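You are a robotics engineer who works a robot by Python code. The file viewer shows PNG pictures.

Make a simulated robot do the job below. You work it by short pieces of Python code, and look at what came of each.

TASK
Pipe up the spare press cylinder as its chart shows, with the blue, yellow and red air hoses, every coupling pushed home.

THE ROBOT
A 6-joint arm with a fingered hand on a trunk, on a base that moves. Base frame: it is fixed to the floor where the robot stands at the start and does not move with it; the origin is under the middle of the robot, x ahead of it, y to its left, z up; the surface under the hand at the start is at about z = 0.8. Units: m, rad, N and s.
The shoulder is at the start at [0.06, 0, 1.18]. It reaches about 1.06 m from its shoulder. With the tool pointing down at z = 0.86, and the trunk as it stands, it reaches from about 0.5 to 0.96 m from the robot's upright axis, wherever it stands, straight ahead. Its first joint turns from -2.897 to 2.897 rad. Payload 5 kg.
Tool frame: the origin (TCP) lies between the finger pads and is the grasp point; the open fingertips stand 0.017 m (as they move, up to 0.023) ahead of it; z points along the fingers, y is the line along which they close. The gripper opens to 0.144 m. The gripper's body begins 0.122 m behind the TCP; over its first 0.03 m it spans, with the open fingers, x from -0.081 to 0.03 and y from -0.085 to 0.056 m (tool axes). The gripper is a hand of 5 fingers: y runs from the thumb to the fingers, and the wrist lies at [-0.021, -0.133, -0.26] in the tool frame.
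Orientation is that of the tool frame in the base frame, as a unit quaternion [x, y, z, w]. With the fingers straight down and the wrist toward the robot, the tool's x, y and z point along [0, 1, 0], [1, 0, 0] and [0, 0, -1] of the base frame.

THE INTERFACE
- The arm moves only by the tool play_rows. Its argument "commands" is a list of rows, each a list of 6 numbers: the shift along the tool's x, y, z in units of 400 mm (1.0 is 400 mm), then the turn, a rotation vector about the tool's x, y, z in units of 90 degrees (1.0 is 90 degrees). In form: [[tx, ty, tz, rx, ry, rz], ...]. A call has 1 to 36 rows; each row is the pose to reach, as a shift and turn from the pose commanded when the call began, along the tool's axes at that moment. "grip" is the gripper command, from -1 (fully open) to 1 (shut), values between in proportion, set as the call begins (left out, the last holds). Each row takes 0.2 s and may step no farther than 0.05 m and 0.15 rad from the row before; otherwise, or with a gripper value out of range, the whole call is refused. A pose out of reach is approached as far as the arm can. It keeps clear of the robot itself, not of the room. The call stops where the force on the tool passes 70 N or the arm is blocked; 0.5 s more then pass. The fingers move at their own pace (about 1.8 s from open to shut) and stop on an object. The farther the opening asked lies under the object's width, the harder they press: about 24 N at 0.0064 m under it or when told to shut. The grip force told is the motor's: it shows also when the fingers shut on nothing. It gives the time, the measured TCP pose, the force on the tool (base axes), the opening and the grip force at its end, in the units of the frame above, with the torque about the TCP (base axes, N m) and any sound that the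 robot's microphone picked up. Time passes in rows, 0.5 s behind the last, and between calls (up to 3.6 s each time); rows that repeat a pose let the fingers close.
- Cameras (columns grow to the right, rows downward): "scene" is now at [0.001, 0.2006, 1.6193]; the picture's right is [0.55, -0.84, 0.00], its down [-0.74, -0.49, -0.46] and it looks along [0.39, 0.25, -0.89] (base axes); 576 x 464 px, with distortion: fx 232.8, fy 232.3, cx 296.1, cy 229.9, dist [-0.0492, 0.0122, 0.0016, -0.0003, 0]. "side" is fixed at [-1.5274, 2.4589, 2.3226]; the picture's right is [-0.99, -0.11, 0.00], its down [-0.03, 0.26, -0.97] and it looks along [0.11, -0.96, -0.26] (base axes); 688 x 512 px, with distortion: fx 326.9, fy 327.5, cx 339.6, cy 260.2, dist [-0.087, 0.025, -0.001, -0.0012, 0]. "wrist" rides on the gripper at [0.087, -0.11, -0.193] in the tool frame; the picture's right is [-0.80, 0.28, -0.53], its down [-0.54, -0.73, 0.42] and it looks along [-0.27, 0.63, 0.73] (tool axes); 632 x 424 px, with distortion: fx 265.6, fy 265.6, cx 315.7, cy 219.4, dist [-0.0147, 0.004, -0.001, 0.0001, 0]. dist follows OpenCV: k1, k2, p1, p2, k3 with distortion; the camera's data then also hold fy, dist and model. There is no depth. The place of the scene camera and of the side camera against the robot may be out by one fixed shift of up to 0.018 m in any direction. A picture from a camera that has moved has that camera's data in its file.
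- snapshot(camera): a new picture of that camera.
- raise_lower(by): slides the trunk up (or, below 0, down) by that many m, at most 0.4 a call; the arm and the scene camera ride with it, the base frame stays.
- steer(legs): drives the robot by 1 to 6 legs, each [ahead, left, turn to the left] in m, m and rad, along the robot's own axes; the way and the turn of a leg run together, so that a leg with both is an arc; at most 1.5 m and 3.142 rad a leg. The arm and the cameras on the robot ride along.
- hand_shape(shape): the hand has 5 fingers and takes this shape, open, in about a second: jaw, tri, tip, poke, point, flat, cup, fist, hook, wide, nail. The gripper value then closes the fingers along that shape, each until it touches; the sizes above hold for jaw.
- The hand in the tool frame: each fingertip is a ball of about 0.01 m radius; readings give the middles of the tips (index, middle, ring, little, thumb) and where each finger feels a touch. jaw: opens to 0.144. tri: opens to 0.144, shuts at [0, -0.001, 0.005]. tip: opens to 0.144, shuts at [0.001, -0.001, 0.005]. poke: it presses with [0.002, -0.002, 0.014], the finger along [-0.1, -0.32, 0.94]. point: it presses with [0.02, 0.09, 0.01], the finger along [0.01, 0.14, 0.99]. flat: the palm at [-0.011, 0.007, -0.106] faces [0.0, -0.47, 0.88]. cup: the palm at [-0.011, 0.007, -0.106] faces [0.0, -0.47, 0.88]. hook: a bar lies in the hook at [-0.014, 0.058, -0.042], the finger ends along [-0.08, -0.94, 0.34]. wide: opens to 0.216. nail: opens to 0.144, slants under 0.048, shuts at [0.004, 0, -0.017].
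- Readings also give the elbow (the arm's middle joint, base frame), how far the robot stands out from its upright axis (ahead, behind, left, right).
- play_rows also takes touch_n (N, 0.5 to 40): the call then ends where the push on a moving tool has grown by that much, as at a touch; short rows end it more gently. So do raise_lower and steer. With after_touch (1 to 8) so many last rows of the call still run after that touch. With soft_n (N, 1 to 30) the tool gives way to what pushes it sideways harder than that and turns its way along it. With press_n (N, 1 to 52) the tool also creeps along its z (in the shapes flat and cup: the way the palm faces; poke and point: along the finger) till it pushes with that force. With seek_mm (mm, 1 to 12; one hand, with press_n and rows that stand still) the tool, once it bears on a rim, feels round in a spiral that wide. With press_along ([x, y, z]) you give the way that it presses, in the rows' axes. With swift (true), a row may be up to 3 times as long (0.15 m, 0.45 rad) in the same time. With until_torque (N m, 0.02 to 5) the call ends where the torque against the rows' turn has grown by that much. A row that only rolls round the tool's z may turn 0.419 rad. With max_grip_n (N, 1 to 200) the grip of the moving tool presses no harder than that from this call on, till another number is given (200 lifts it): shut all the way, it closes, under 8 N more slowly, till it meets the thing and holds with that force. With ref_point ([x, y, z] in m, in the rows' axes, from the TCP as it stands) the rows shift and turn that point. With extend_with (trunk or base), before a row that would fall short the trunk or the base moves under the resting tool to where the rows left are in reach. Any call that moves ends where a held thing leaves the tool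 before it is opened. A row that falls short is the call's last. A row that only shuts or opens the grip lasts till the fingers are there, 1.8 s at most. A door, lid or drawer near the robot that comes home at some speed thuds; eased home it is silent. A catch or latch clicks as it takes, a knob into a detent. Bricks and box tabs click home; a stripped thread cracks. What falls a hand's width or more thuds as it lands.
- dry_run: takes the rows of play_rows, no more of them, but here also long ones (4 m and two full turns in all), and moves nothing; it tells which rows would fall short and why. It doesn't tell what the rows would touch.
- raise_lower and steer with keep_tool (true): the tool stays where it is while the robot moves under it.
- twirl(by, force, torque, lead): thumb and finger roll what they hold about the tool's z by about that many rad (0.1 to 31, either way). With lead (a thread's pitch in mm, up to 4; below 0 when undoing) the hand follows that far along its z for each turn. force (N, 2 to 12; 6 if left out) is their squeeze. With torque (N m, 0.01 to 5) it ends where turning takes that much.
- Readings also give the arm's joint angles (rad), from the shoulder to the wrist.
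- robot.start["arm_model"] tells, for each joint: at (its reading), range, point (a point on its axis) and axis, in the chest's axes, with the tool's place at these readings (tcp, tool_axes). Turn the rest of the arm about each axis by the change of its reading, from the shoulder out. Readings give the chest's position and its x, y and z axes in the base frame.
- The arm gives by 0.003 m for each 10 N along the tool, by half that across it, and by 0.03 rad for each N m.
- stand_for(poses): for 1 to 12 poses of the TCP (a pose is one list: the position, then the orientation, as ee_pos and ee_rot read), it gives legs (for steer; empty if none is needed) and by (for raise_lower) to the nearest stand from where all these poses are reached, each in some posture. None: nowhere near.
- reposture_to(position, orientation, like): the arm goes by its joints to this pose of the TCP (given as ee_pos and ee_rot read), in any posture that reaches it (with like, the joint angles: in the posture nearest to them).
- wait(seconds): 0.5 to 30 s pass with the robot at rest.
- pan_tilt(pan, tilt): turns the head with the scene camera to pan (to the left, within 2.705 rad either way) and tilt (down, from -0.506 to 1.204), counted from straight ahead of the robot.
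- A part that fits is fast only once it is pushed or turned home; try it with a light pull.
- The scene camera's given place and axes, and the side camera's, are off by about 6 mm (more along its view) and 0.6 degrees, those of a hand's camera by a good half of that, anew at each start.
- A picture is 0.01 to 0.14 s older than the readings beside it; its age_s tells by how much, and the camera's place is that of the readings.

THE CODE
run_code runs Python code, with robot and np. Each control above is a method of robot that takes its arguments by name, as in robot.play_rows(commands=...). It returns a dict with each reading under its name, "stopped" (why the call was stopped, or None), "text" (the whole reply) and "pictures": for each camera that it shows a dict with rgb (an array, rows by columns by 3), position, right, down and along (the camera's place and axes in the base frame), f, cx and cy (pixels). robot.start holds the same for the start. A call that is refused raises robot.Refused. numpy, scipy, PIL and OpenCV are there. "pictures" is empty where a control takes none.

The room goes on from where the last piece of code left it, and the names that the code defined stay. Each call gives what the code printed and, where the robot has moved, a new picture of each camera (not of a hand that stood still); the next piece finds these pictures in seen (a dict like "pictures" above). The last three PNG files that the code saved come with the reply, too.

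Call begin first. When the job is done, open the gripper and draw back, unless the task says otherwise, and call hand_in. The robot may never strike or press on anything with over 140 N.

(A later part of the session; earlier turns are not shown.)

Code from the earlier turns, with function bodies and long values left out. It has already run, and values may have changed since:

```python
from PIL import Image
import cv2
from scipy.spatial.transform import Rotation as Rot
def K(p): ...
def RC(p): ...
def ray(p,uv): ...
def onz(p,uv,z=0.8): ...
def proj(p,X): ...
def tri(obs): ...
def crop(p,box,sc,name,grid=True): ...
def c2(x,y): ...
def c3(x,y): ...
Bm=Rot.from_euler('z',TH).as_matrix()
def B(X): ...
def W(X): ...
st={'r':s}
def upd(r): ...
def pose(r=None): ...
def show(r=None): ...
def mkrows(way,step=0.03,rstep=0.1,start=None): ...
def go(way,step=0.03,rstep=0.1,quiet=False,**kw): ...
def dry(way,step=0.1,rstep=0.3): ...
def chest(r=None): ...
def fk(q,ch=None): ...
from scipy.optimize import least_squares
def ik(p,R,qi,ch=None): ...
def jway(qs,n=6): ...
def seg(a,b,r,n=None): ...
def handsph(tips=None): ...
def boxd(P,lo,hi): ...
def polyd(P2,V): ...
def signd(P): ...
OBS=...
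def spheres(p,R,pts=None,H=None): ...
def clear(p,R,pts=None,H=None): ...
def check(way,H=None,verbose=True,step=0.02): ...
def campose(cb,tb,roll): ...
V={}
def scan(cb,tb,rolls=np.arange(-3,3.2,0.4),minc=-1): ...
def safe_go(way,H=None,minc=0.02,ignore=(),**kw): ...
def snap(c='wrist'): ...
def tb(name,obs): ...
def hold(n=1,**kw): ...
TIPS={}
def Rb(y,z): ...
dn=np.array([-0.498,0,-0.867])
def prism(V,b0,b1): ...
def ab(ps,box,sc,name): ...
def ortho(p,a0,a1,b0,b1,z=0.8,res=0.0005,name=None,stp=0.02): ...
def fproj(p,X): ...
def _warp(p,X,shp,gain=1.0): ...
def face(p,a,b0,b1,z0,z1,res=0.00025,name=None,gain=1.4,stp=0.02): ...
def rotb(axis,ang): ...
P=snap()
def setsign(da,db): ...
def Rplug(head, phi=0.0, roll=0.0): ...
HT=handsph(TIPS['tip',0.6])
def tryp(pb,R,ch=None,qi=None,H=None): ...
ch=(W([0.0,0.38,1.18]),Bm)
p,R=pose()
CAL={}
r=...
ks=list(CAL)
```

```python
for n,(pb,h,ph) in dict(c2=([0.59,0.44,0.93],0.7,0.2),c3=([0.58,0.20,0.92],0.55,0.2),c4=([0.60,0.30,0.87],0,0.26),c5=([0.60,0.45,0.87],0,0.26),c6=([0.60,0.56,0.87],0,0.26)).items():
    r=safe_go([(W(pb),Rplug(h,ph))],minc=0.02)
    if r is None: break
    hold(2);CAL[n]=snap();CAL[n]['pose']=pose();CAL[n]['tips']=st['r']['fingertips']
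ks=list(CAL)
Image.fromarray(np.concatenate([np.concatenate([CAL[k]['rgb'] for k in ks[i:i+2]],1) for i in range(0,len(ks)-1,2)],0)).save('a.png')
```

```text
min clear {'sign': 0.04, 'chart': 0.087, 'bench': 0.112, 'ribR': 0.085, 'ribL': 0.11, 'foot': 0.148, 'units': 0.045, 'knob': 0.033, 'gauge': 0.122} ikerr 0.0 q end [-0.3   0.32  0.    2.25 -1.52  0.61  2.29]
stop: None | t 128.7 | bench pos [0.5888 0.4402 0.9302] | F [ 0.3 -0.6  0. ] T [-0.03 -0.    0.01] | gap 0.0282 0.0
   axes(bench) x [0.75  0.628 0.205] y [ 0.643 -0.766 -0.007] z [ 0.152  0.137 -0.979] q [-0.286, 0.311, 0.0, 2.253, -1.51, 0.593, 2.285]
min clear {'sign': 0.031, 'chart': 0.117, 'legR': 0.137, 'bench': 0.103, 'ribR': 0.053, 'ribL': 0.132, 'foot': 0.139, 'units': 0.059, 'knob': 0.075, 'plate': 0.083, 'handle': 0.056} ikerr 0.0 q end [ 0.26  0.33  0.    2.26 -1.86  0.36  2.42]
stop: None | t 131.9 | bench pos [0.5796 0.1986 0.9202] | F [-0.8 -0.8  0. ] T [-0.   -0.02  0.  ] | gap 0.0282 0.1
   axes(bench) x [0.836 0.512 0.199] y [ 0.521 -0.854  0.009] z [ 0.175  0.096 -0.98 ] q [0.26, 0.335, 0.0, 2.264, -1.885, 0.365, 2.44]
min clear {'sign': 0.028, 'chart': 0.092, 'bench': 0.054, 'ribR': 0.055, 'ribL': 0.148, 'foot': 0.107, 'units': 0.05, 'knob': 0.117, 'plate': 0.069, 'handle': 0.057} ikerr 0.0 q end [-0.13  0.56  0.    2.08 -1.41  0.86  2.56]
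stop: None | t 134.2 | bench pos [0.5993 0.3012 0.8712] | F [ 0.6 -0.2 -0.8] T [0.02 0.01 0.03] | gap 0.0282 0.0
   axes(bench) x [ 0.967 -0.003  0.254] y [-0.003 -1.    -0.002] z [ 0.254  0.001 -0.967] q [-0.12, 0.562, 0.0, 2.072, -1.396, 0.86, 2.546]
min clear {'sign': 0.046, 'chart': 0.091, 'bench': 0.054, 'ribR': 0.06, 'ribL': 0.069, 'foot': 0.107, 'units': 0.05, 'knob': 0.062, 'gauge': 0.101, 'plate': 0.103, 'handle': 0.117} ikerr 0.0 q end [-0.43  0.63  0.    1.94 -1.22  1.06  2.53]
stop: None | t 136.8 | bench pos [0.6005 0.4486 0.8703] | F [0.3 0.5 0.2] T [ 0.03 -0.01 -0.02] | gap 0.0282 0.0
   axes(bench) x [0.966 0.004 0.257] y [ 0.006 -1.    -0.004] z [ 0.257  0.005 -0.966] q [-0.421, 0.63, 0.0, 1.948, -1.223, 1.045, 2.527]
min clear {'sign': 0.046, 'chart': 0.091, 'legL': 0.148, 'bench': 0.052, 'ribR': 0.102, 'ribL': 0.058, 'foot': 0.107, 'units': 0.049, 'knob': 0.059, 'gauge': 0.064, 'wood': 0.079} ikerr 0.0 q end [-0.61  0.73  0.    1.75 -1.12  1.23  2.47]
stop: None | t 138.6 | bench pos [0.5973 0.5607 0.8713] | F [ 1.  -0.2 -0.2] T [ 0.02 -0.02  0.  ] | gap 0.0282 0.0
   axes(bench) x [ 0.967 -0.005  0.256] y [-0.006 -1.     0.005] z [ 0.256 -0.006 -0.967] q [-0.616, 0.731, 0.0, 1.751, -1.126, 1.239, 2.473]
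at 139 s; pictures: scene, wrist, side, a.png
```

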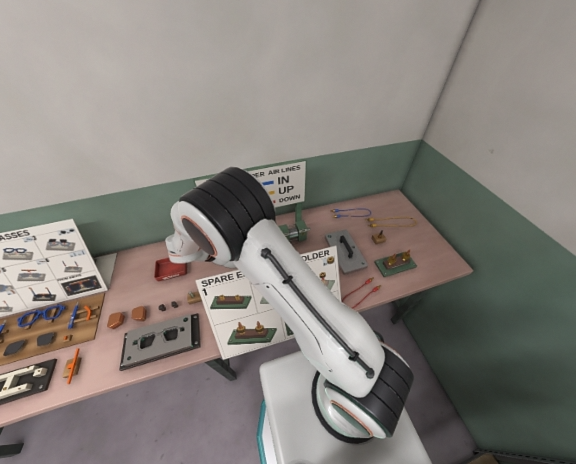

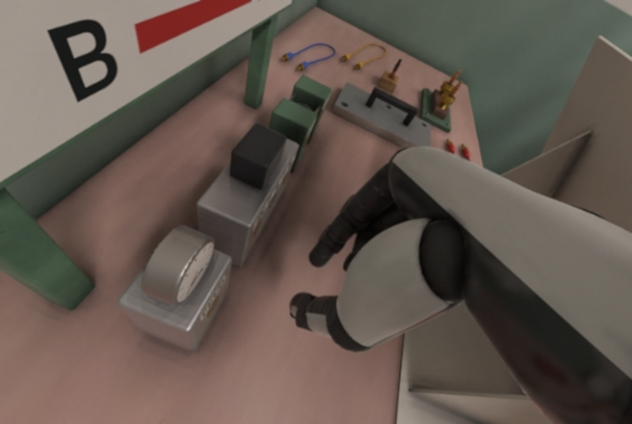

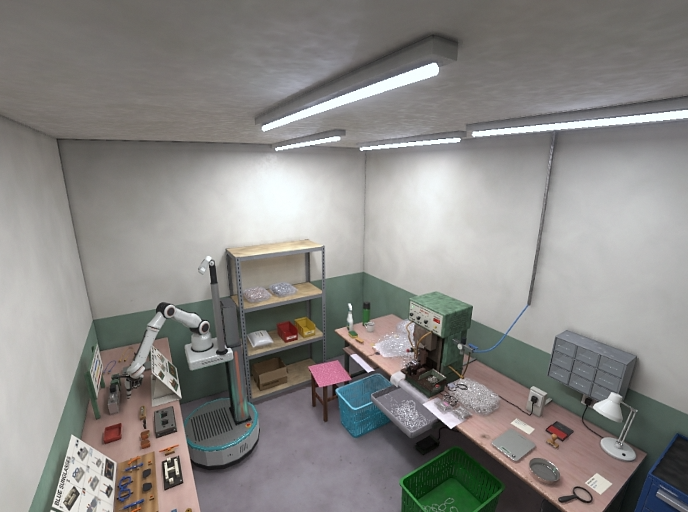

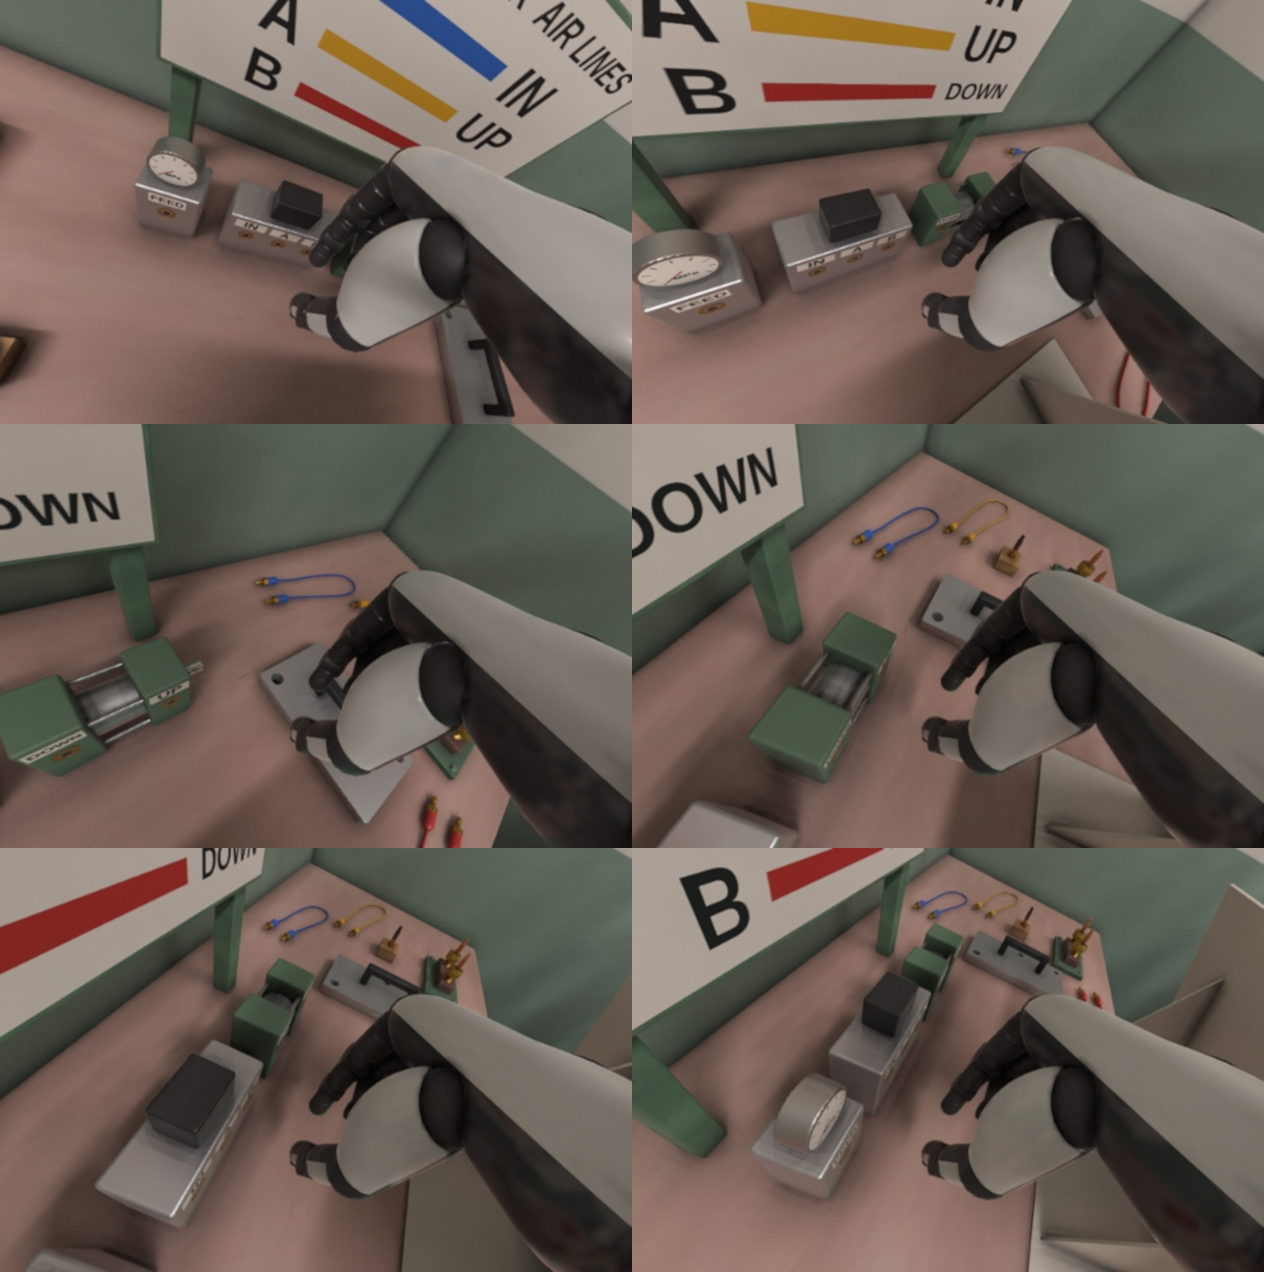

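```python
ALL={**{k:V[k] for k in ('top1','r1','r2','r3','s1','s2','s5','s6','s7')},**CAL}
def facepatch(p,c,e1,e2,hw,hh,res):
    u=np.arange(-hw,hw+res/2,res);v=np.arange(-hh,hh+res/2,res);Vg,Ug=np.meshgrid(v,u,indexing='ij')
    X=W(np.array(c)+Ug.reshape(-1,1)*np.array(e1)+Vg.reshape(-1,1)*np.array(e2))
    uv=fproj(p,X);ok=(uv[:,0]>1).all() and (uv[:,0]<630).all() and (uv[:,1]>1).all() and (uv[:,1]<422).all()
    return np.array(_warp(p,X,Vg.shape)),ok
ims=[face(CAL[k],0.757,0.23,0.68,0.93,1.10,0.0005,gain=1) for k in ('c1','c2')]+[face(V['r2'],0.757,0.23,0.68,0.93,1.10,0.0005,gain=1)]
Image.fromarray(np.concatenate([np.array(i) for i in ims],0)).save('a.png')
ims=[face(ALL[k],0.665,0.25,0.65,0.82,0.89,0.0003,gain=1.3) for k in ('c1','c2','c3','s2','s6','r3')]
Image.fromarray(np.concatenate([np.array(i) for i in ims],0)).save('b.png')
```

```text
at 139 s; pictures: a.png, b.png
```

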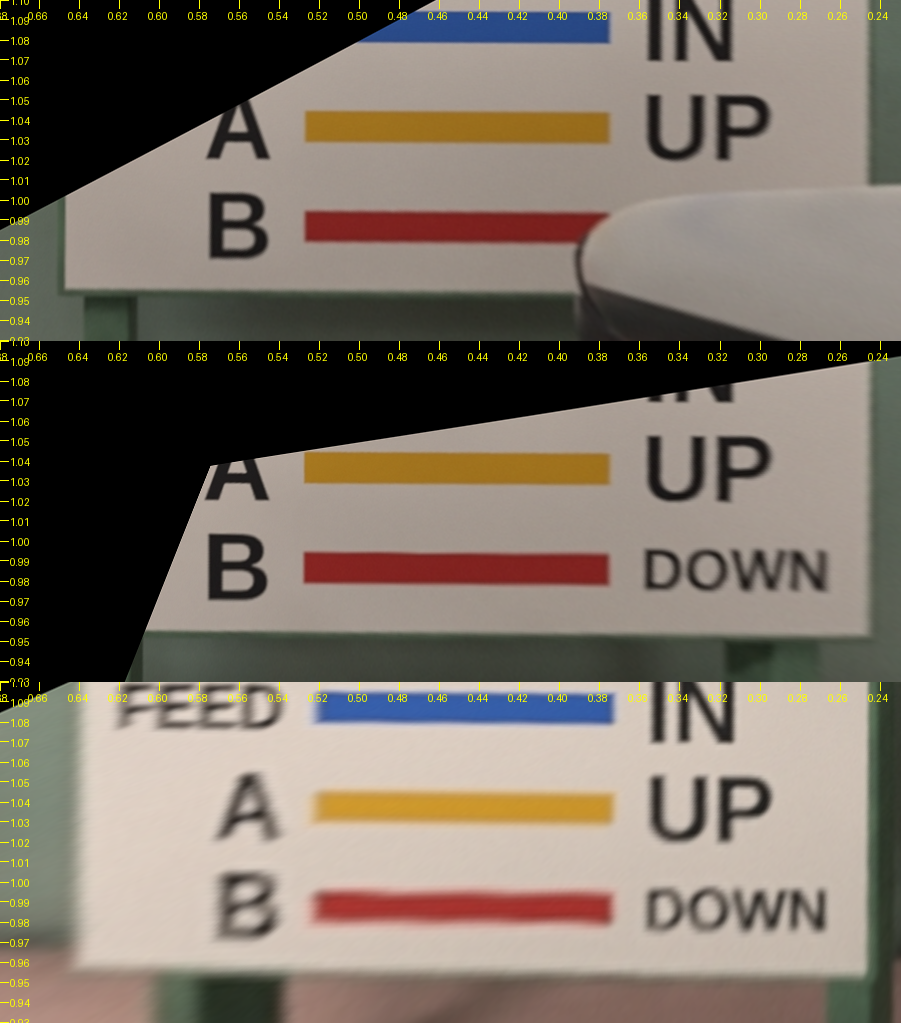

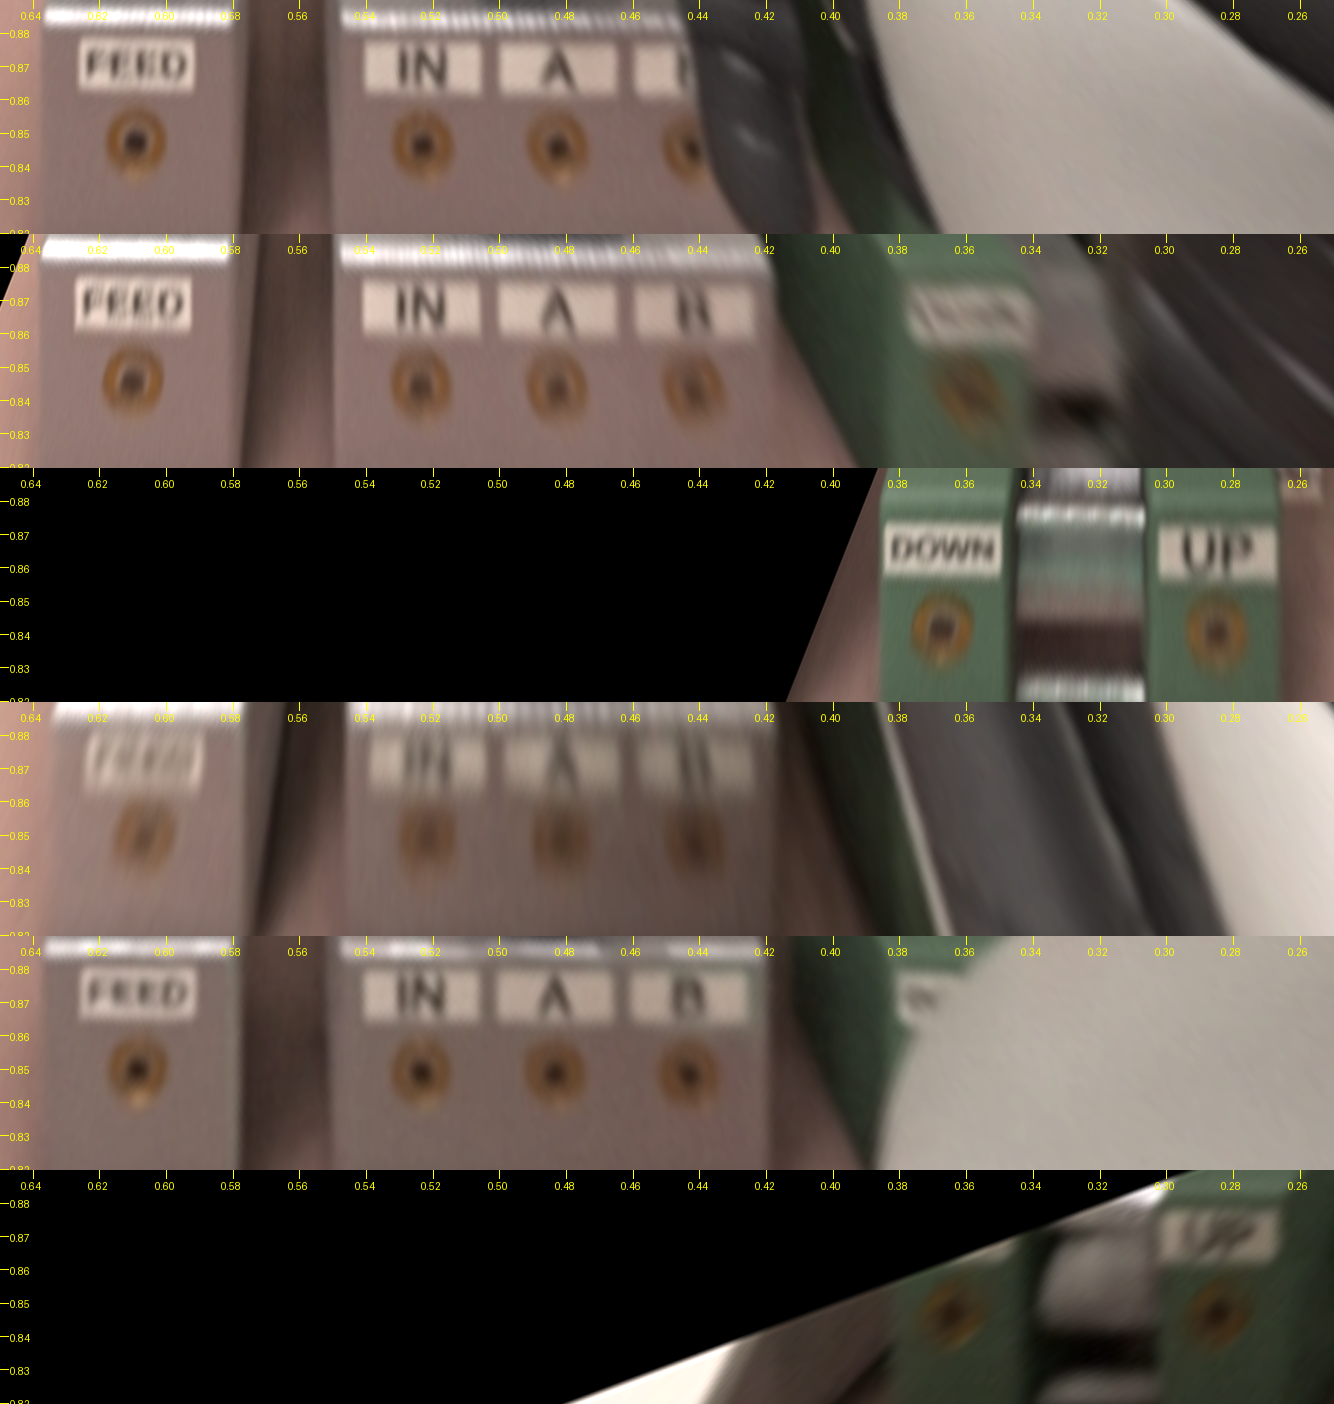

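```python
eB=(0,-1,0);eZ=(0,0,-1);eA=(-1,0,0)
FE={ 'cB':((0.757,0.561,0.987),eB,eZ,0.022,0.021,'c2'),'cA':((0.757,0.561,1.037),eB,eZ,0.022,0.021,'s2'),
 'rL':((0.757,0.527,0.987),eB,eZ,0.014,0.016,'c2'),'rR':((0.757,0.375,0.987),eB,eZ,0.016,0.016,'c2'),
 'yL':((0.757,0.527,1.037),eB,eZ,0.014,0.016,'c1'),'yR':((0.757,0.375,1.037),eB,eZ,0.016,0.016,'c1'),
 'cUP':((0.757,0.327,1.037),eB,eZ,0.034,0.021,'c2'),'cWN':((0.757,0.287,0.986),eB,eZ,0.028,0.017,'c2'),
 'cBR':((0.757,0.252,0.962),eB,eZ,0.012,0.012,'c2'),
 'FEED':((0.665,0.6092,0.8473),eB,eZ,0.02,0.014,'c1'),'IN':((0.665,0.5230,0.8463),eB,eZ,0.018,0.014,'c1'),'A':((0.665,0.4826,0.8458),eB,eZ,0.018,0.014,'c1'),
 'B':((0.665,0.4432,0.8487),eB,eZ,0.018,0.014,'s6'),'DOWN':((0.665,0.3673,0.8419),eB,eZ,0.016,0.014,'c3'),'UP':((0.665,0.2848,0.8408),eB,eZ,0.016,0.014,'c3'),
 'lFEED':((0.665,0.609,0.870),eB,eZ,0.021,0.011,'c1'),'lIN':((0.665,0.523,0.8695),eB,eZ,0.021,0.011,'c1'),'lA':((0.665,0.4826,0.869),eB,eZ,0.021,0.011,'c1'),
 'lDOWN':((0.665,0.367,0.8655),eB,eZ,0.02,0.011,'c3'),'lUP':((0.665,0.285,0.8645),eB,eZ,0.02,0.011,'c3'),
 'knob':((0.69,0.485,0.916),eB,eA,0.029,0.021,'c5'),
 'hole1':((0.642,0.163,0.815),eB,eA,0.014,0.014,'r3'),'hole2':((0.553,0.088,0.815),eB,eA,0.014,0.014,'r3'),
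 'bl1':((0.796,0.06,0.807),eB,eA,0.026,0.016,'r3'),'bl2':((0.756,0.067,0.807),eB,eA,0.026,0.016,'r3'),
 'ye1':((0.686,-0.08,0.807),eB,eA,0.026,0.016,'r3'),'rd1':((0.386,0.096,0.807),eB,eA,0.026,0.016,'r3')}
handmask=np.zeros((424,632),np.uint8)
cv2.fillPoly(handmask,[np.array([(305,245),(345,180),(400,143),(440,146),(632,215),(632,424),(540,424),(465,310),(355,372),(275,360),(278,300),(305,285)])],1)
def feat(im):
    g=im.astype(np.float32);return np.dstack([g.mean(2),1.5*(g[...,0]-g[...,2])])
OB=[];res=0.0004;mg=0.012
for fn,(c,e1,e2,hw,hh,ref) in FE.items():
    T,ok=facepatch(ALL[ref],c,e1,e2,hw,hh,res);T=feat(T);got=[]
    for k,p_ in ALL.items():
        cc=W(c);d=cc-p_['position'];nrm=W(np.cross(e1,e2))
        if d@p_['along']<0.05 or abs(d@nrm)/np.linalg.norm(d)<0.2: continue
        _,ok=facepatch(p_,c,e1,e2,hw,hh,0.004)
        if not ok: continue
        uv=fproj(p_,cc[None])[0]
        if handmask[int(uv[1]),int(uv[0])]: continue
        I,_=facepatch(p_,c,e1,e2,hw+mg,hh+mg,res)
        M=cv2.matchTemplate(feat(I),T,cv2.TM_CCOEFF_NORMED);_,mx,_,(x,y)=cv2.minMaxLoc(M)
        if mx<0.8 or x in(0,M.shape[1]-1) or y in (0,M.shape[0]-1): continue
        sx=x+0.5*(M[y,x-1]-M[y,x+1])/(M[y,x-1]-2*mx+M[y,x+1]);sy=y+0.5*(M[y-1,x]-M[y+1,x])/(M[y-1,x]-2*mx+M[y+1,x])
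        X=np.array(c)+(sx-(M.shape[1]-1)/2)*res*np.array(e1)+(sy-(M.shape[0]-1)/2)*res*np.array(e2)
        got.append((fn,k,fproj(p_,W(X)[None])[0]))
    print(fn,[g[1] for g in got])
    if len(got)>1: OB+=got
def corr(p,x,e=None):
    q=dict(p);R=RC(p);q['position']=p['position']+R@x[:3];R2=R@Rot.from_rotvec(x[3:6]).as_matrix()
    if e is not None: q['position']=q['position']+e[:3];R2=Rot.from_rotvec(e[3:]).as_matrix()@R2
    q['right'],q['down'],q['along']=R2.T;return q
fns=sorted({o[0] for o in OB});vks=list(ALL)
def resid(x):
    P3=x[6:6+3*len(fns)].reshape(-1,3);E=x[6+3*len(fns):].reshape(-1,6)
    cams={k:corr(ALL[k],x[:6],E[i]) for i,k in enumerate(vks)}
    r_=[(fproj(cams[k],W(P3[fns.index(fn)])[None])[0]-uv)/0.3 for fn,k,uv in OB]
    return np.r_[np.ravel(r_),x[:3]/0.004,x[3:6]/0.007,(E[:,:3]/0.0006).ravel(),(E[:,3:]/0.002).ravel()]
x0=np.r_[np.zeros(6),np.ravel([FE[f][0] for f in fns]),np.zeros(6*len(vks))]
o=least_squares(resid,x0,loss='soft_l1',x_scale=0.001,max_nfev=30)
XC=o.x[:6];print('corr',XC,'rms px',0.3*np.sqrt(np.mean(o.fun[:2*len(OB)]**2)))
cov=np.linalg.inv(o.jac.T@o.jac);sd=np.sqrt(np.diag(cov));print('sd',sd[:6])
P3=dict(zip(fns,o.x[6:6+3*len(fns)].reshape(-1,3)))
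for i,f in enumerate(fns): print(f,P3[f],sd[6+3*i:9+3*i])
print(dict(zip(vks,(o.x[6+3*len(fns):].reshape(-1,6)*1000).round(1))))
```

```text
cB ['r2', 's1', 's7', 'c1', 'c2']
cA []
rL ['top1', 'r2', 's1', 's2', 's7', 'c1', 'c2']
rR ['top1', 'r2', 's2', 's5', 's6', 's7', 'c2']
yL ['top1', 'r2', 's1', 's7', 'c1']
yR ['top1', 'r2', 's2', 's5', 's6', 's7', 'c1', 'c2']
cUP ['top1', 'r2', 's2', 's5', 's7', 'c1', 'c2']
cWN ['r1', 'r2', 's5', 's6', 's7', 'c2', 'c3', 'c4']
cBR ['r1', 'r2', 's5', 's6', 'c2', 'c3', 'c4']
FEED ['s2', 's5', 's6', 's7', 'c1', 'c2']
IN ['s2', 's5', 's6', 's7', 'c1', 'c2']
A ['s2', 's5', 's6', 's7', 'c1', 'c2']
B ['s2', 's5', 's6', 's7', 'c2']
DOWN ['c2', 'c3']
UP ['r3', 'c3']
lFEED ['s5', 's6', 'c1', 'c2']
lIN ['s2', 's5', 's6', 's7', 'c1', 'c2']
lA ['s2', 's5', 's6', 's7', 'c1', 'c2']
lDOWN ['c3']
lUP ['c3']
knob ['s2', 's5', 's6', 's7', 'c1', 'c2', 'c5']
hole1 ['r3', 'c3', 'c4', 'c5', 'c6']
hole2 ['r3']
bl1 ['top1', 'r3', 'c2', 'c3', 'c4', 'c5']
bl2 ['top1', 'r3', 'c3', 'c4', 'c5']
ye1 ['top1', 'r3', 'c4', 'c5']
rd1 ['r2', 'r3', 's1', 's2']
corr [-0.0019 -0.0008  0.0008  0.001  -0.0002 -0.0026] rms px 0.09615635410050012
sd [0.0007 0.0007 0.0011 0.0016 0.0016 0.0018]
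A [0.6641 0.4854 0.8489] [0.0011 0.0008 0.0019]
B [0.6643 0.4452 0.849 ] [0.0011 0.0009 0.002 ]
DOWN [0.6639 0.3656 0.849 ] [0.0008 0.0007 0.0012]
FEED [0.6644 0.6103 0.8491] [0.0012 0.0008 0.0021]
IN [0.6643 0.5252 0.8488] [0.0011 0.0008 0.002 ]
UP [0.664  0.2855 0.8485] [0.0008 0.0007 0.0016]
bl1 [0.7954 0.0622 0.8084] [0.0009 0.0011 0.0014]
bl2 [0.7553 0.0692 0.8087] [0.0009 0.001  0.0014]
cB [0.7584 0.5625 0.9859] [0.0009 0.0008 0.0012]
cBR [0.7577 0.256  0.9625] [0.0006 0.0007 0.001 ]
cUP [0.758  0.3301 1.0367] [0.0006 0.0007 0.001 ]
cWN [0.7578 0.2906 0.9863] [0.0006 0.0007 0.001 ]
hole1 [0.641  0.1644 0.8175] [0.0007 0.0008 0.0013]
knob [0.6927 0.4842 0.9138] [0.0009 0.0007 0.0016]
lA [0.6645 0.4852 0.8712] [0.001  0.0008 0.0018]
lFEED [0.6645 0.6102 0.8712] [0.0013 0.0009 0.0021]
lIN [0.6645 0.5251 0.8712] [0.0011 0.0007 0.0019]
rL [0.7586 0.5285 0.9857] [0.0008 0.0008 0.0011]
rR [0.7578 0.3778 0.987 ] [0.0007 0.0007 0.001 ]
rd1 [0.3857 0.0983 0.8046] [0.0009 0.0009 0.0015]
yL [0.7585 0.529  1.0358] [0.0008 0.0008 0.0011]
yR [0.758  0.3777 1.0365] [0.0006 0.0007 0.001 ]
ye1 [ 0.6846 -0.0769  0.8102] [0.001  0.0012 0.0016]
{'top1': array([ 0.8, -0.2,  0.2, -1.3, -1.1, -2.9]), 'r1': array([-0.1,  0.1,  0. ,  0.1,  0.1,  0.5]), 'r2': array([-0.2,  0.2, -0.6,  1.6, -0.4,  1.5]), 'r3': array([-0. , -0.2,  0.5,  0.2, -0.2, -1.2]), 's1': array([-0.2,  0.1,  0. , -0.6,  0.3,  1.6]), 's2': array([-0.4,  0.3,  0. ,  2.6,  1.3,  0. ]), 's5': array([-0.1, -0.3,  0. , -1.1,  0. , -1.2]), 's6': array([ 0.2, -0.2,  0.1, -0.9, -0.9, -0.3]), 's7': array([ 0.2,  0.1, -0.6,  1.1, -0. , -0.8]), 'c1': array([ 0.1,  0. ,  0. , -0.3, -0.4,  0.3]), 'c2': array([-0.2,  0.1, -0.1, -0.6,  0.5,  0.9]), 'c3': array([ 0.4, -0.3,  0.1, -0.8, -1.4,  0.5]), 'c4': array([-0. ,  0.4,  0.5,  0.3,  0.4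, -0.8]), 'c5': array([ 0.1,  0. , -0.1,  1. ,  0.1,  2.4]), 'c6': array([-0.3, -0.1, -0.2,  0.5,  1.6, -1.8])}
at 139 s; pictures: none, as the robot has not moved
```

```python
PORT={'FEED':0.6103,'IN':0.5253,'A':0.4853,'B':0.4453,'DOWN':0.3655,'UP':0.2855};PA=0.6642;PZ=0.849
_snap=snap
def snap(c='wrist'):
    P=_snap(c)
    if c=='wrist':
        P=corr(P,XC);P['pose']=pose();P['tips']=st['r']['fingertips']
    return P
way=[(W([0.60,0.56,1.0]),Rplug(0,0.2)),(W([0.62,0.30,1.03]),Rplug(0.2,0.2)),(W([0.66,0.12,1.03]),Rplug(0.9,0.1)),(W([0.72,0.07,1.0]),Rplug(1.42,0.1))]
safe_go(way,step=0.04,rstep=0.12)
upd(robot.hand_shape(shape='nail'));ims=[]
for g in (0.3,0.6,0.8):
    r=hold(5,grip=g);TIPS['nail',g]=r['fingertips'];print(g,r['finger_gap'],r['fingertips'])
    ims.append((snap()['rgb'],snap('scene')['rgb']))
Image.fromarray(np.concatenate([i[0][170:380,240:450] for i in ims],1)).resize((1575,525),Image.BICUBIC).save('a.png')
```

```text
min clear {'sign': 0.055, 'chart': 0.084, 'legR': 0.131, 'bench': 0.073, 'wall': 0.067, 'ribR': 0.119, 'ribL': 0.061, 'foot': 0.124, 'units': 0.053, 'knob': 0.064, 'gauge': 0.064, 'handle': 0.147, 'wood': 0.091} ikerr 0.0 q end [ 0.57  0.65  0.    1.47  0.5   0.64 -1.04]
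stop: None | t 144.1 | bench pos [0.7229 0.0705 0.9983] | F [ 0.8 -0.4 -0.6] T [ 0.04 -0.01  0.  ] | gap 0.0282 0.1
   axes(bench) x [0.145 0.985 0.097] y [ 0.989 -0.146  0.008] z [ 0.022  0.095 -0.995] q [0.572, 0.66, 0.0, 1.457, 0.513, 0.634, -1.058]
0.3 0.0503 [[0.0022, 0.0354, -0.0134], [-0.0123, -0.0056, -0.0669], [-0.0348, -0.0102, -0.0785], [-0.0515, -0.0104, -0.0881], [0.0021, -0.0373, -0.0166]]
0.6 0.0284 [[0.0029, 0.0241, -0.0164], [-0.0123, -0.0056, -0.0669], [-0.0348, -0.0102, -0.0785], [-0.0511, -0.0118, -0.0878], [0.0028, -0.0246, -0.0169]]
0.8 0.0144 [[0.0042, 0.0177, -0.016], [-0.0128, -0.0056, -0.0667], [-0.0357, -0.0108, -0.0788], [-0.0518, -0.0114, -0.0868], [0.0025, -0.0188, -0.0173]]
at 152 s; pictures: scene, wrist, side, a.png
```

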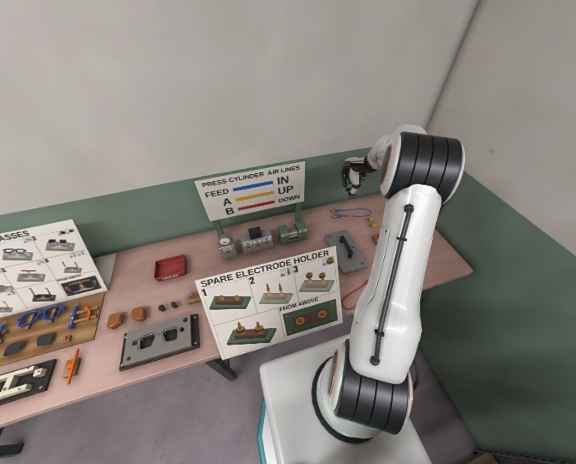

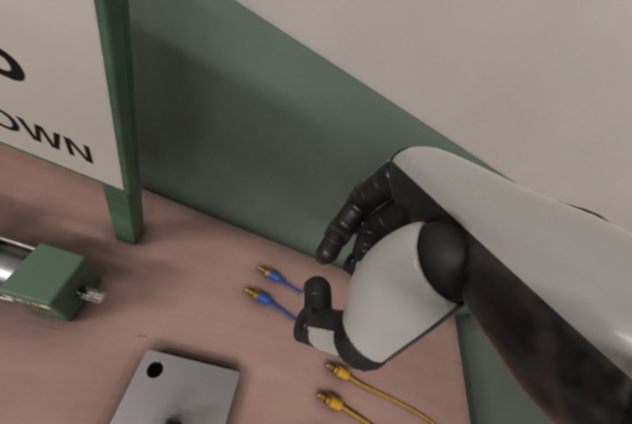

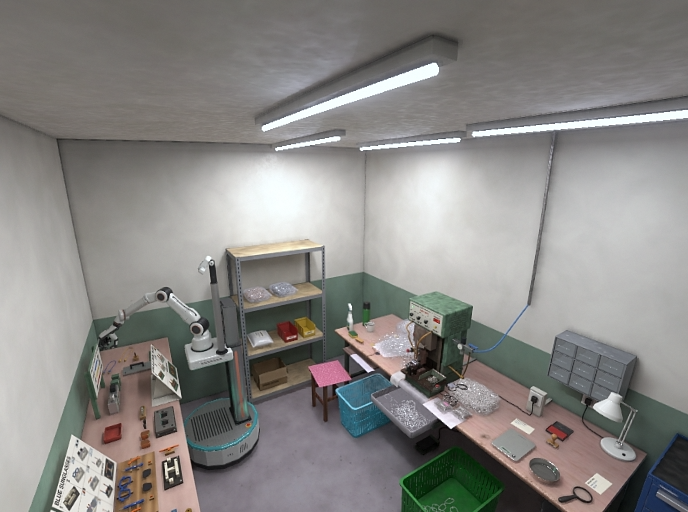

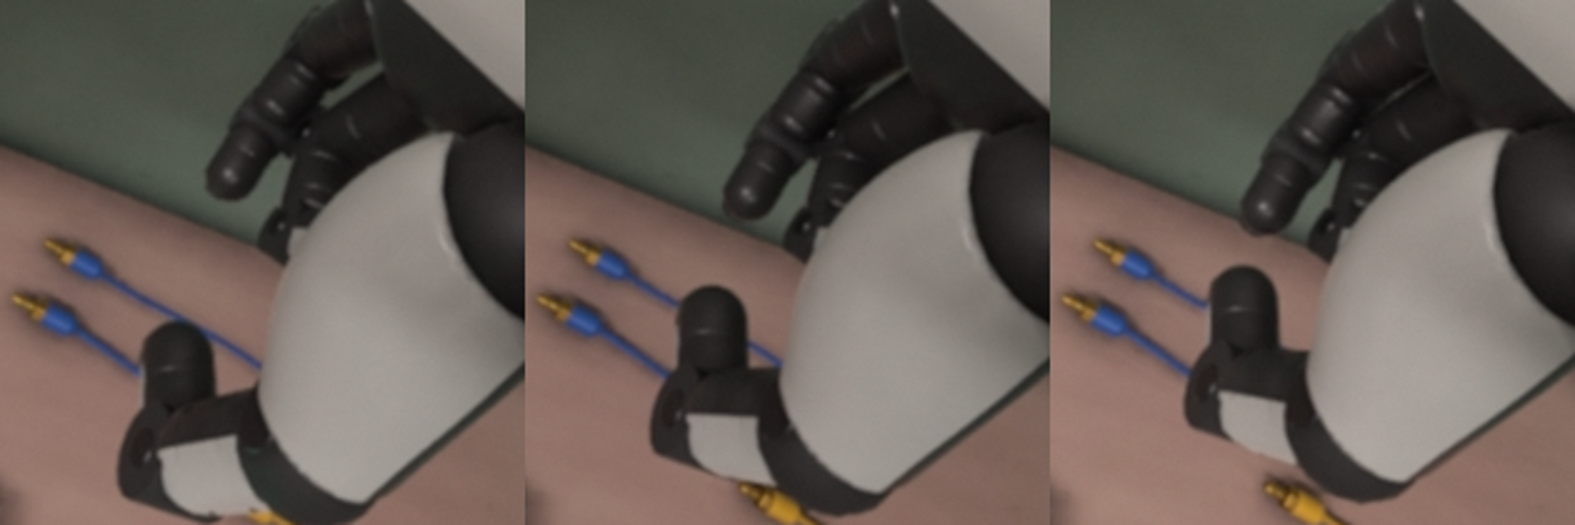

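```python
upd(robot.hand_shape(shape='tip'));hold(6,grip=0.64);print(st['r']['finger_gap'])
way=[(W([0.60,0.05,1.05]),Rplug(0.7,0.1)),(W([0.50,0.02,1.05]),Rplug(0.0,0.1))]
safe_go(way,step=0.04,rstep=0.12)
way=[(W([0.40,0.05,1.02]),Rplug(-0.9,0.1)),(W([0.345,0.085,0.93]),Rplug(-1.35,0.1)),(W([0.345,0.085,0.86]),Rplug(-1.35,0.1))]
safe_go(way,step=0.03,rstep=0.12)
hold(2);P=snap();V['red0']=P
ortho(P,0.29,0.43,0.02,0.18,0.807,0.00015,'a.png',0.01)
```

```text
0.0232
min clear {'chart': 0.138, 'wall': 0.075, 'handle': 0.148} ikerr 0.0 q end [ 0.52  0.16  0.    2.05 -1.07  0.8   1.5 ]
stop: None | t 159.4 | bench pos [0.4995 0.0179 1.0524] | F [-0.6 -0.2  0.6] T [0.02 0.01 0.01] | gap 0.0232 0.0
   axes(bench) x [0.995 0.001 0.095] y [ 0.    -1.     0.001] z [ 0.095 -0.001 -0.995] q [0.524, 0.171, 0.0, 2.035, -1.065, 0.806, 1.475]
min clear {'sign': 0.065, 'bench': 0.043, 'ribR': 0.146, 'foot': 0.143, 'plate': 0.066, 'handle': 0.099, 'green': 0.048} ikerr 0.0 q end [ 0.49  0.56  0.    2.07 -0.89  1.23  2.54]
stop: None | t 162.9 | bench pos [0.3443 0.0894 0.8588] | F [-0.4 -0.5  0.1] T [-0.01 -0.02  0.01] | gap 0.0232 0.1
   axes(bench) x [ 0.219 -0.971  0.099] y [-0.976 -0.22  -0.004] z [ 0.025 -0.095 -0.995] q [0.489, 0.569, 0.0, 2.066, -0.887, 1.23, 2.534]
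at 163 s; pictures: scene, wrist, side, a.png
```

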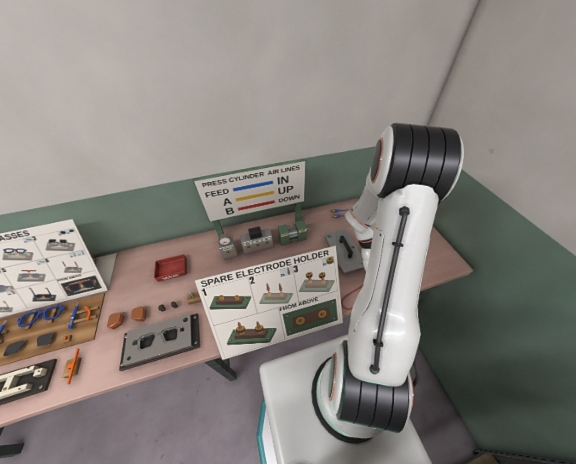

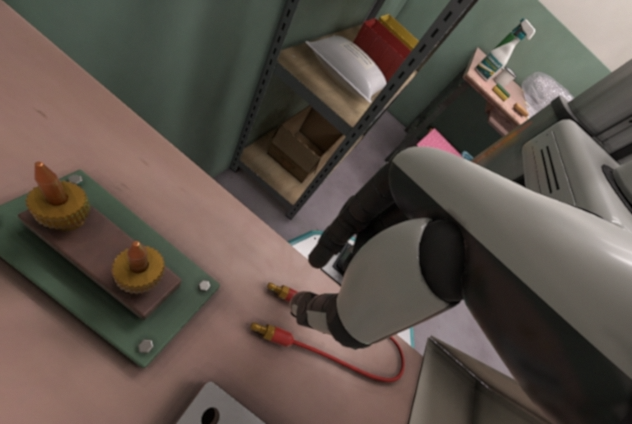

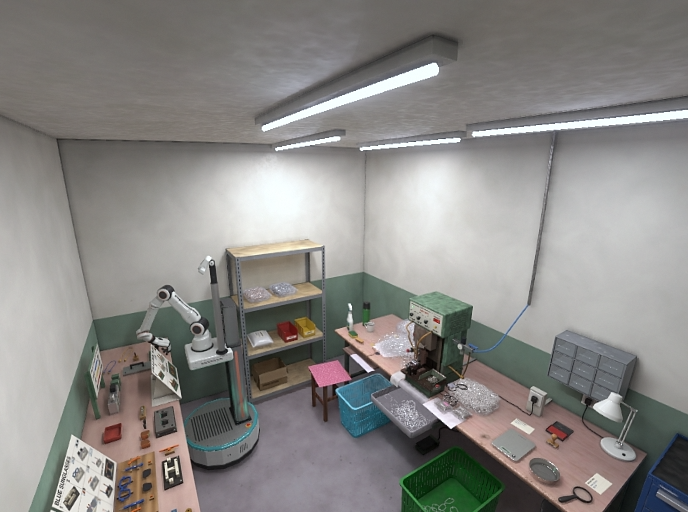

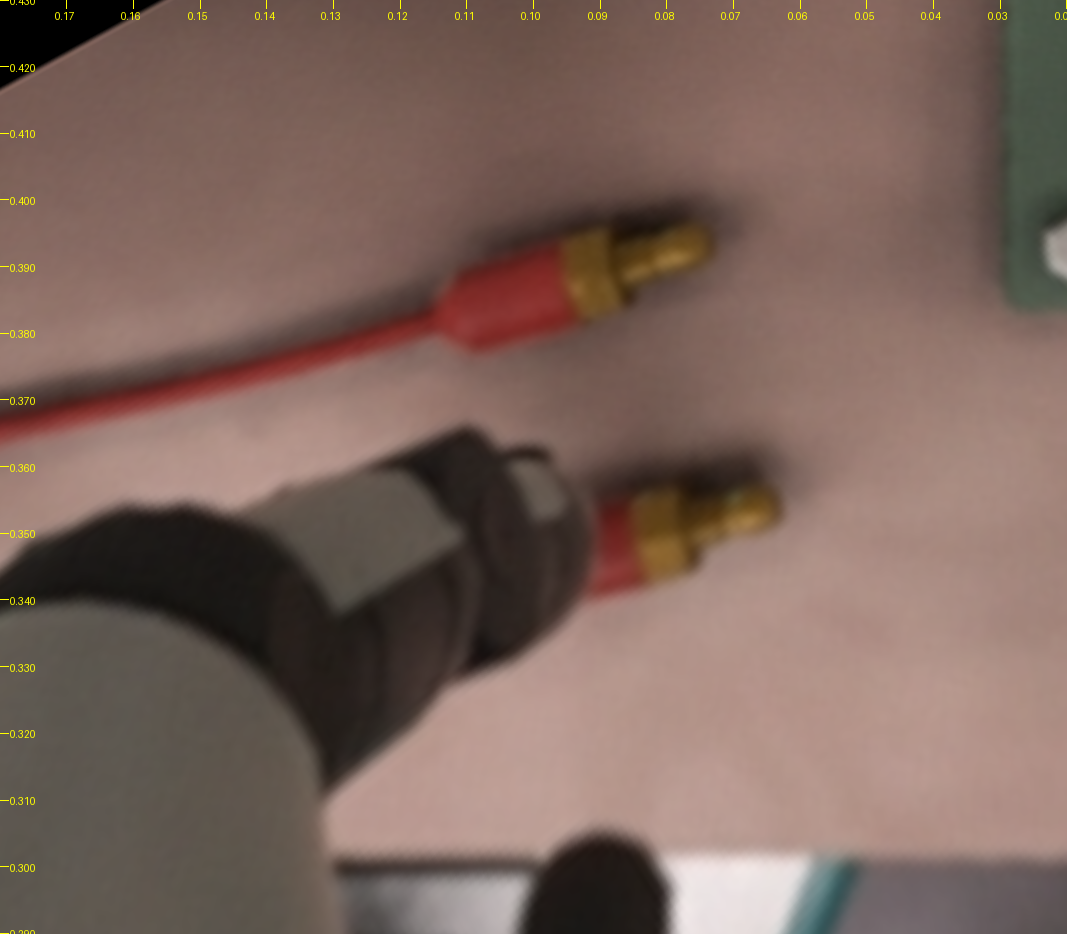

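```python
PIN=np.array([0.0005,-0.0005,0.005])
def pinchpose(gb,head,phi,zball):
    R=Rplug(head,phi);return W([gb[0],gb[1],zball])-R@PIN,R
def ballz():
    p,R=pose();t=np.array(st['r']['fingertips']);return B(p+t[[0,4]]@R.T)
g=(0.346,0.0908);hd=-1.28
safe_go([pinchpose(g,hd,0.2,0.83)],minc=0.005,step=0.01)
r=go([pinchpose(g,hd,0.2,0.806)],step=0.0015,touch_n=2.5);print(ballz(),r.get('touch'))
P=snap();crop(P,(240,210,380,350),7,'a.png')
```

```text
min clear {'sign': 0.014, 'bench': 0.018, 'ribR': 0.096, 'foot': 0.117, 'plate': 0.058, 'handle': 0.092, 'green': 0.054} ikerr 0.0 q end [ 0.43  0.6   0.    2.14 -0.99  1.11  2.76]
stop: None | t 164.6 | bench pos [0.3466 0.0898 0.836 ] | F [-0.6 -0.   0. ] T [0.03 0.   0.02] | gap 0.0232 0.0
   axes(bench) x [ 0.281 -0.938  0.201] y [-0.958 -0.287  0.   ] z [ 0.058 -0.192 -0.98 ] q [0.431, 0.604, 0.0, 2.131, -0.995, 1.112, 2.751]
stop: stopped in row 14: the force on the tool changed by as much as was asked; the commanded pose now lies on the row's line, as far along as the tool got | t 168.0 | bench pos [0.3459 0.0917 0.8181] | F [-0.1 -0.3 -0.1] T [ 0.03  0.   -0.02] | gap 0.0232 0.1
   axes(bench) x [ 0.281 -0.938  0.201] y [-0.958 -0.287  0.   ] z [ 0.058 -0.192 -0.98 ] q [0.428, 0.649, 0.0, 2.121, -0.998, 1.079, 2.791]
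[[0.3251 0.0827 0.8125]
 [0.3685 0.0976 0.8135]] None
at 168 s; pictures: scene, wrist, side, a.png
```

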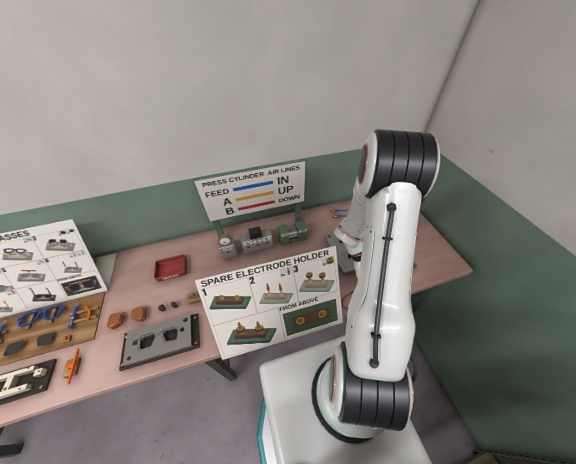

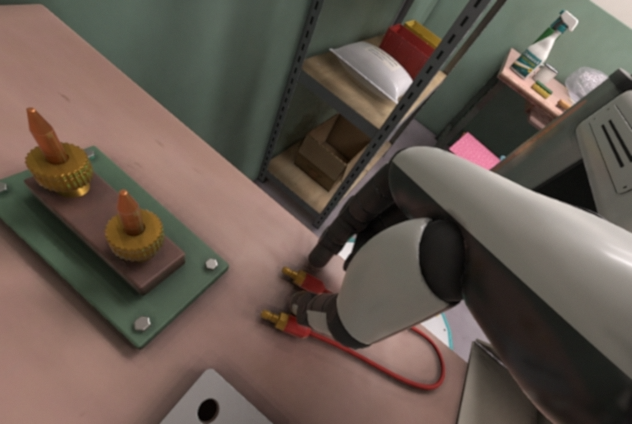

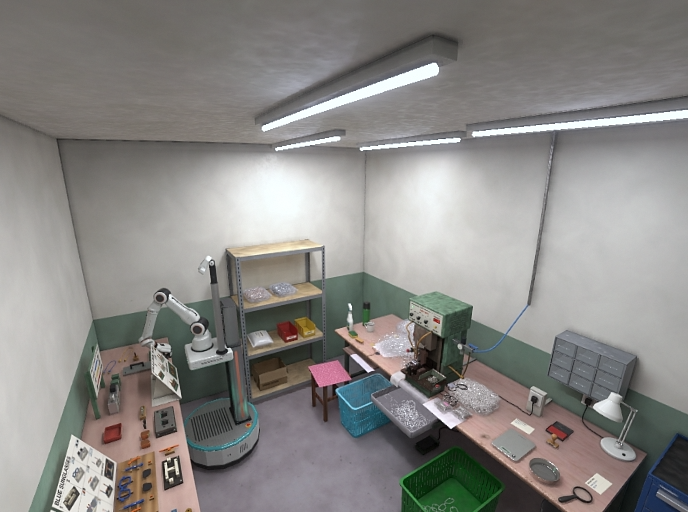

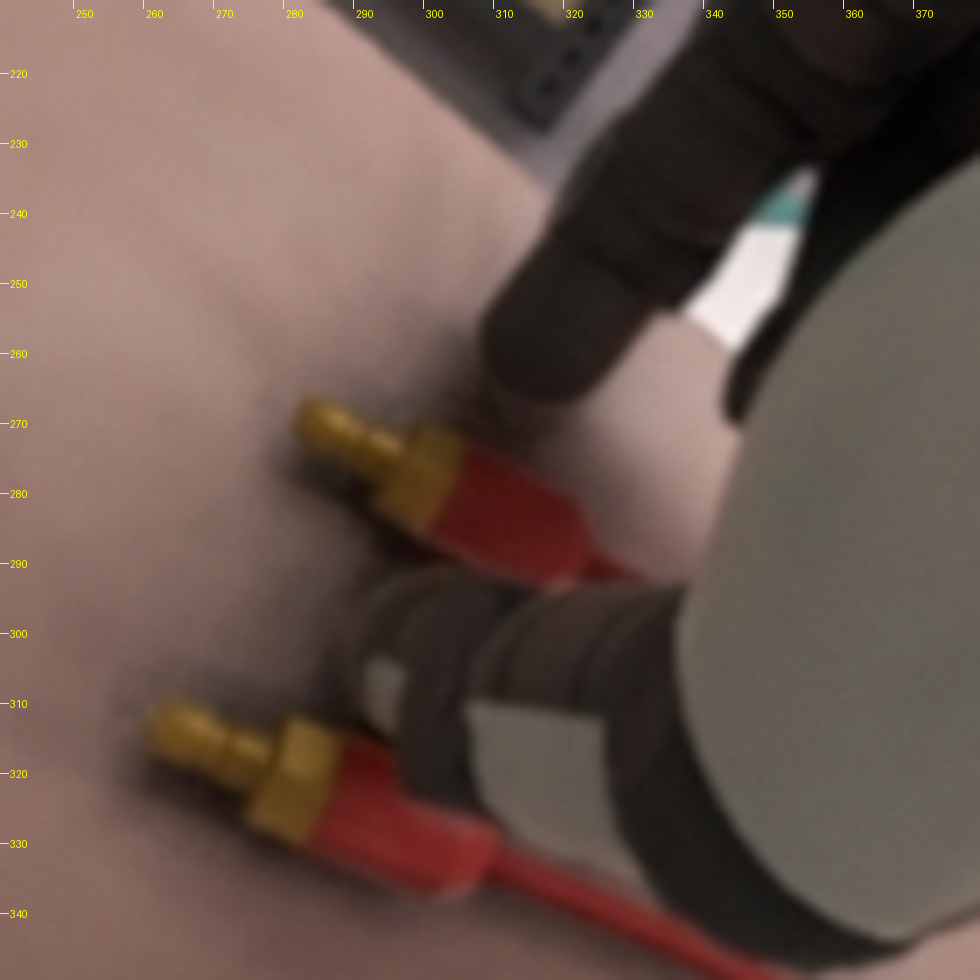

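```python
p,R=pose()
r=go([(p+[0,0,-0.005],R)],step=0.0005,touch_n=4);print(ballz(),r.get('touch'))
r=upd(robot.wait(seconds=1));show();print(clear(*pose(),fk(r['joint angles'])[2]))
```

```text
stop: stopped in row 4: the force on the tool changed by as much as was asked; the commanded pose now lies on the row's line, as far along as the tool got | t 169.3 | bench pos [0.3455 0.0918 0.818 ] | F [1.  0.3 0.1] T [-0.03  0.01  0.01] | gap 0.0232 0.1
   axes(bench) x [ 0.281 -0.938  0.201] y [-0.958 -0.287  0.   ] z [ 0.058 -0.192 -0.98 ] q [0.428, 0.649, 0.0, 2.122, -0.998, 1.079, 2.793]
[[0.3247 0.0827 0.8124]
 [0.368  0.0976 0.8134]] None
stop: None | t 170.3 | bench pos [0.3455 0.0928 0.819 ] | F [-1.2  0.1 -0.6] T [-0.01  0.03 -0.02] | gap 0.0252 0.0
   axes(bench) x [ 0.282 -0.939  0.199] y [-0.958 -0.287  0.001] z [ 0.056 -0.191 -0.98 ] q [0.429, 0.651, 0.0, 2.122, -0.998, 1.077, 2.793]
{'sign': 0.012232378997145375, 'chart': 0.24898251587585452, 'legR': 0.28108859695548455, 'legL': 0.487035789894598, 'bench': 0.002435360364865479, 'wall': 0.34721706737953756, 'wallR': 0.4115709285315895, 'shelf': 0.4778443680962687, 'ribR': 0.09436754104062697, 'ribL': 0.34186937636925263, 'foot': 0.10849273883343927, 'units': 0.22799712968883623, 'knob': 0.317176623507957, 'gauge': 0.41047506844521897, 'plate': 0.050537168189086386, 'handle': 0.08842198626829659, 'block': 0.1777887395280266, 'green': 0.05775357231526193, 'wood': 0.46450004512337845, 'jig': 0.48805776987436283, 'tray': 0.6050403197188583}
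at 170 s; pictures: scene, wrist, side
```

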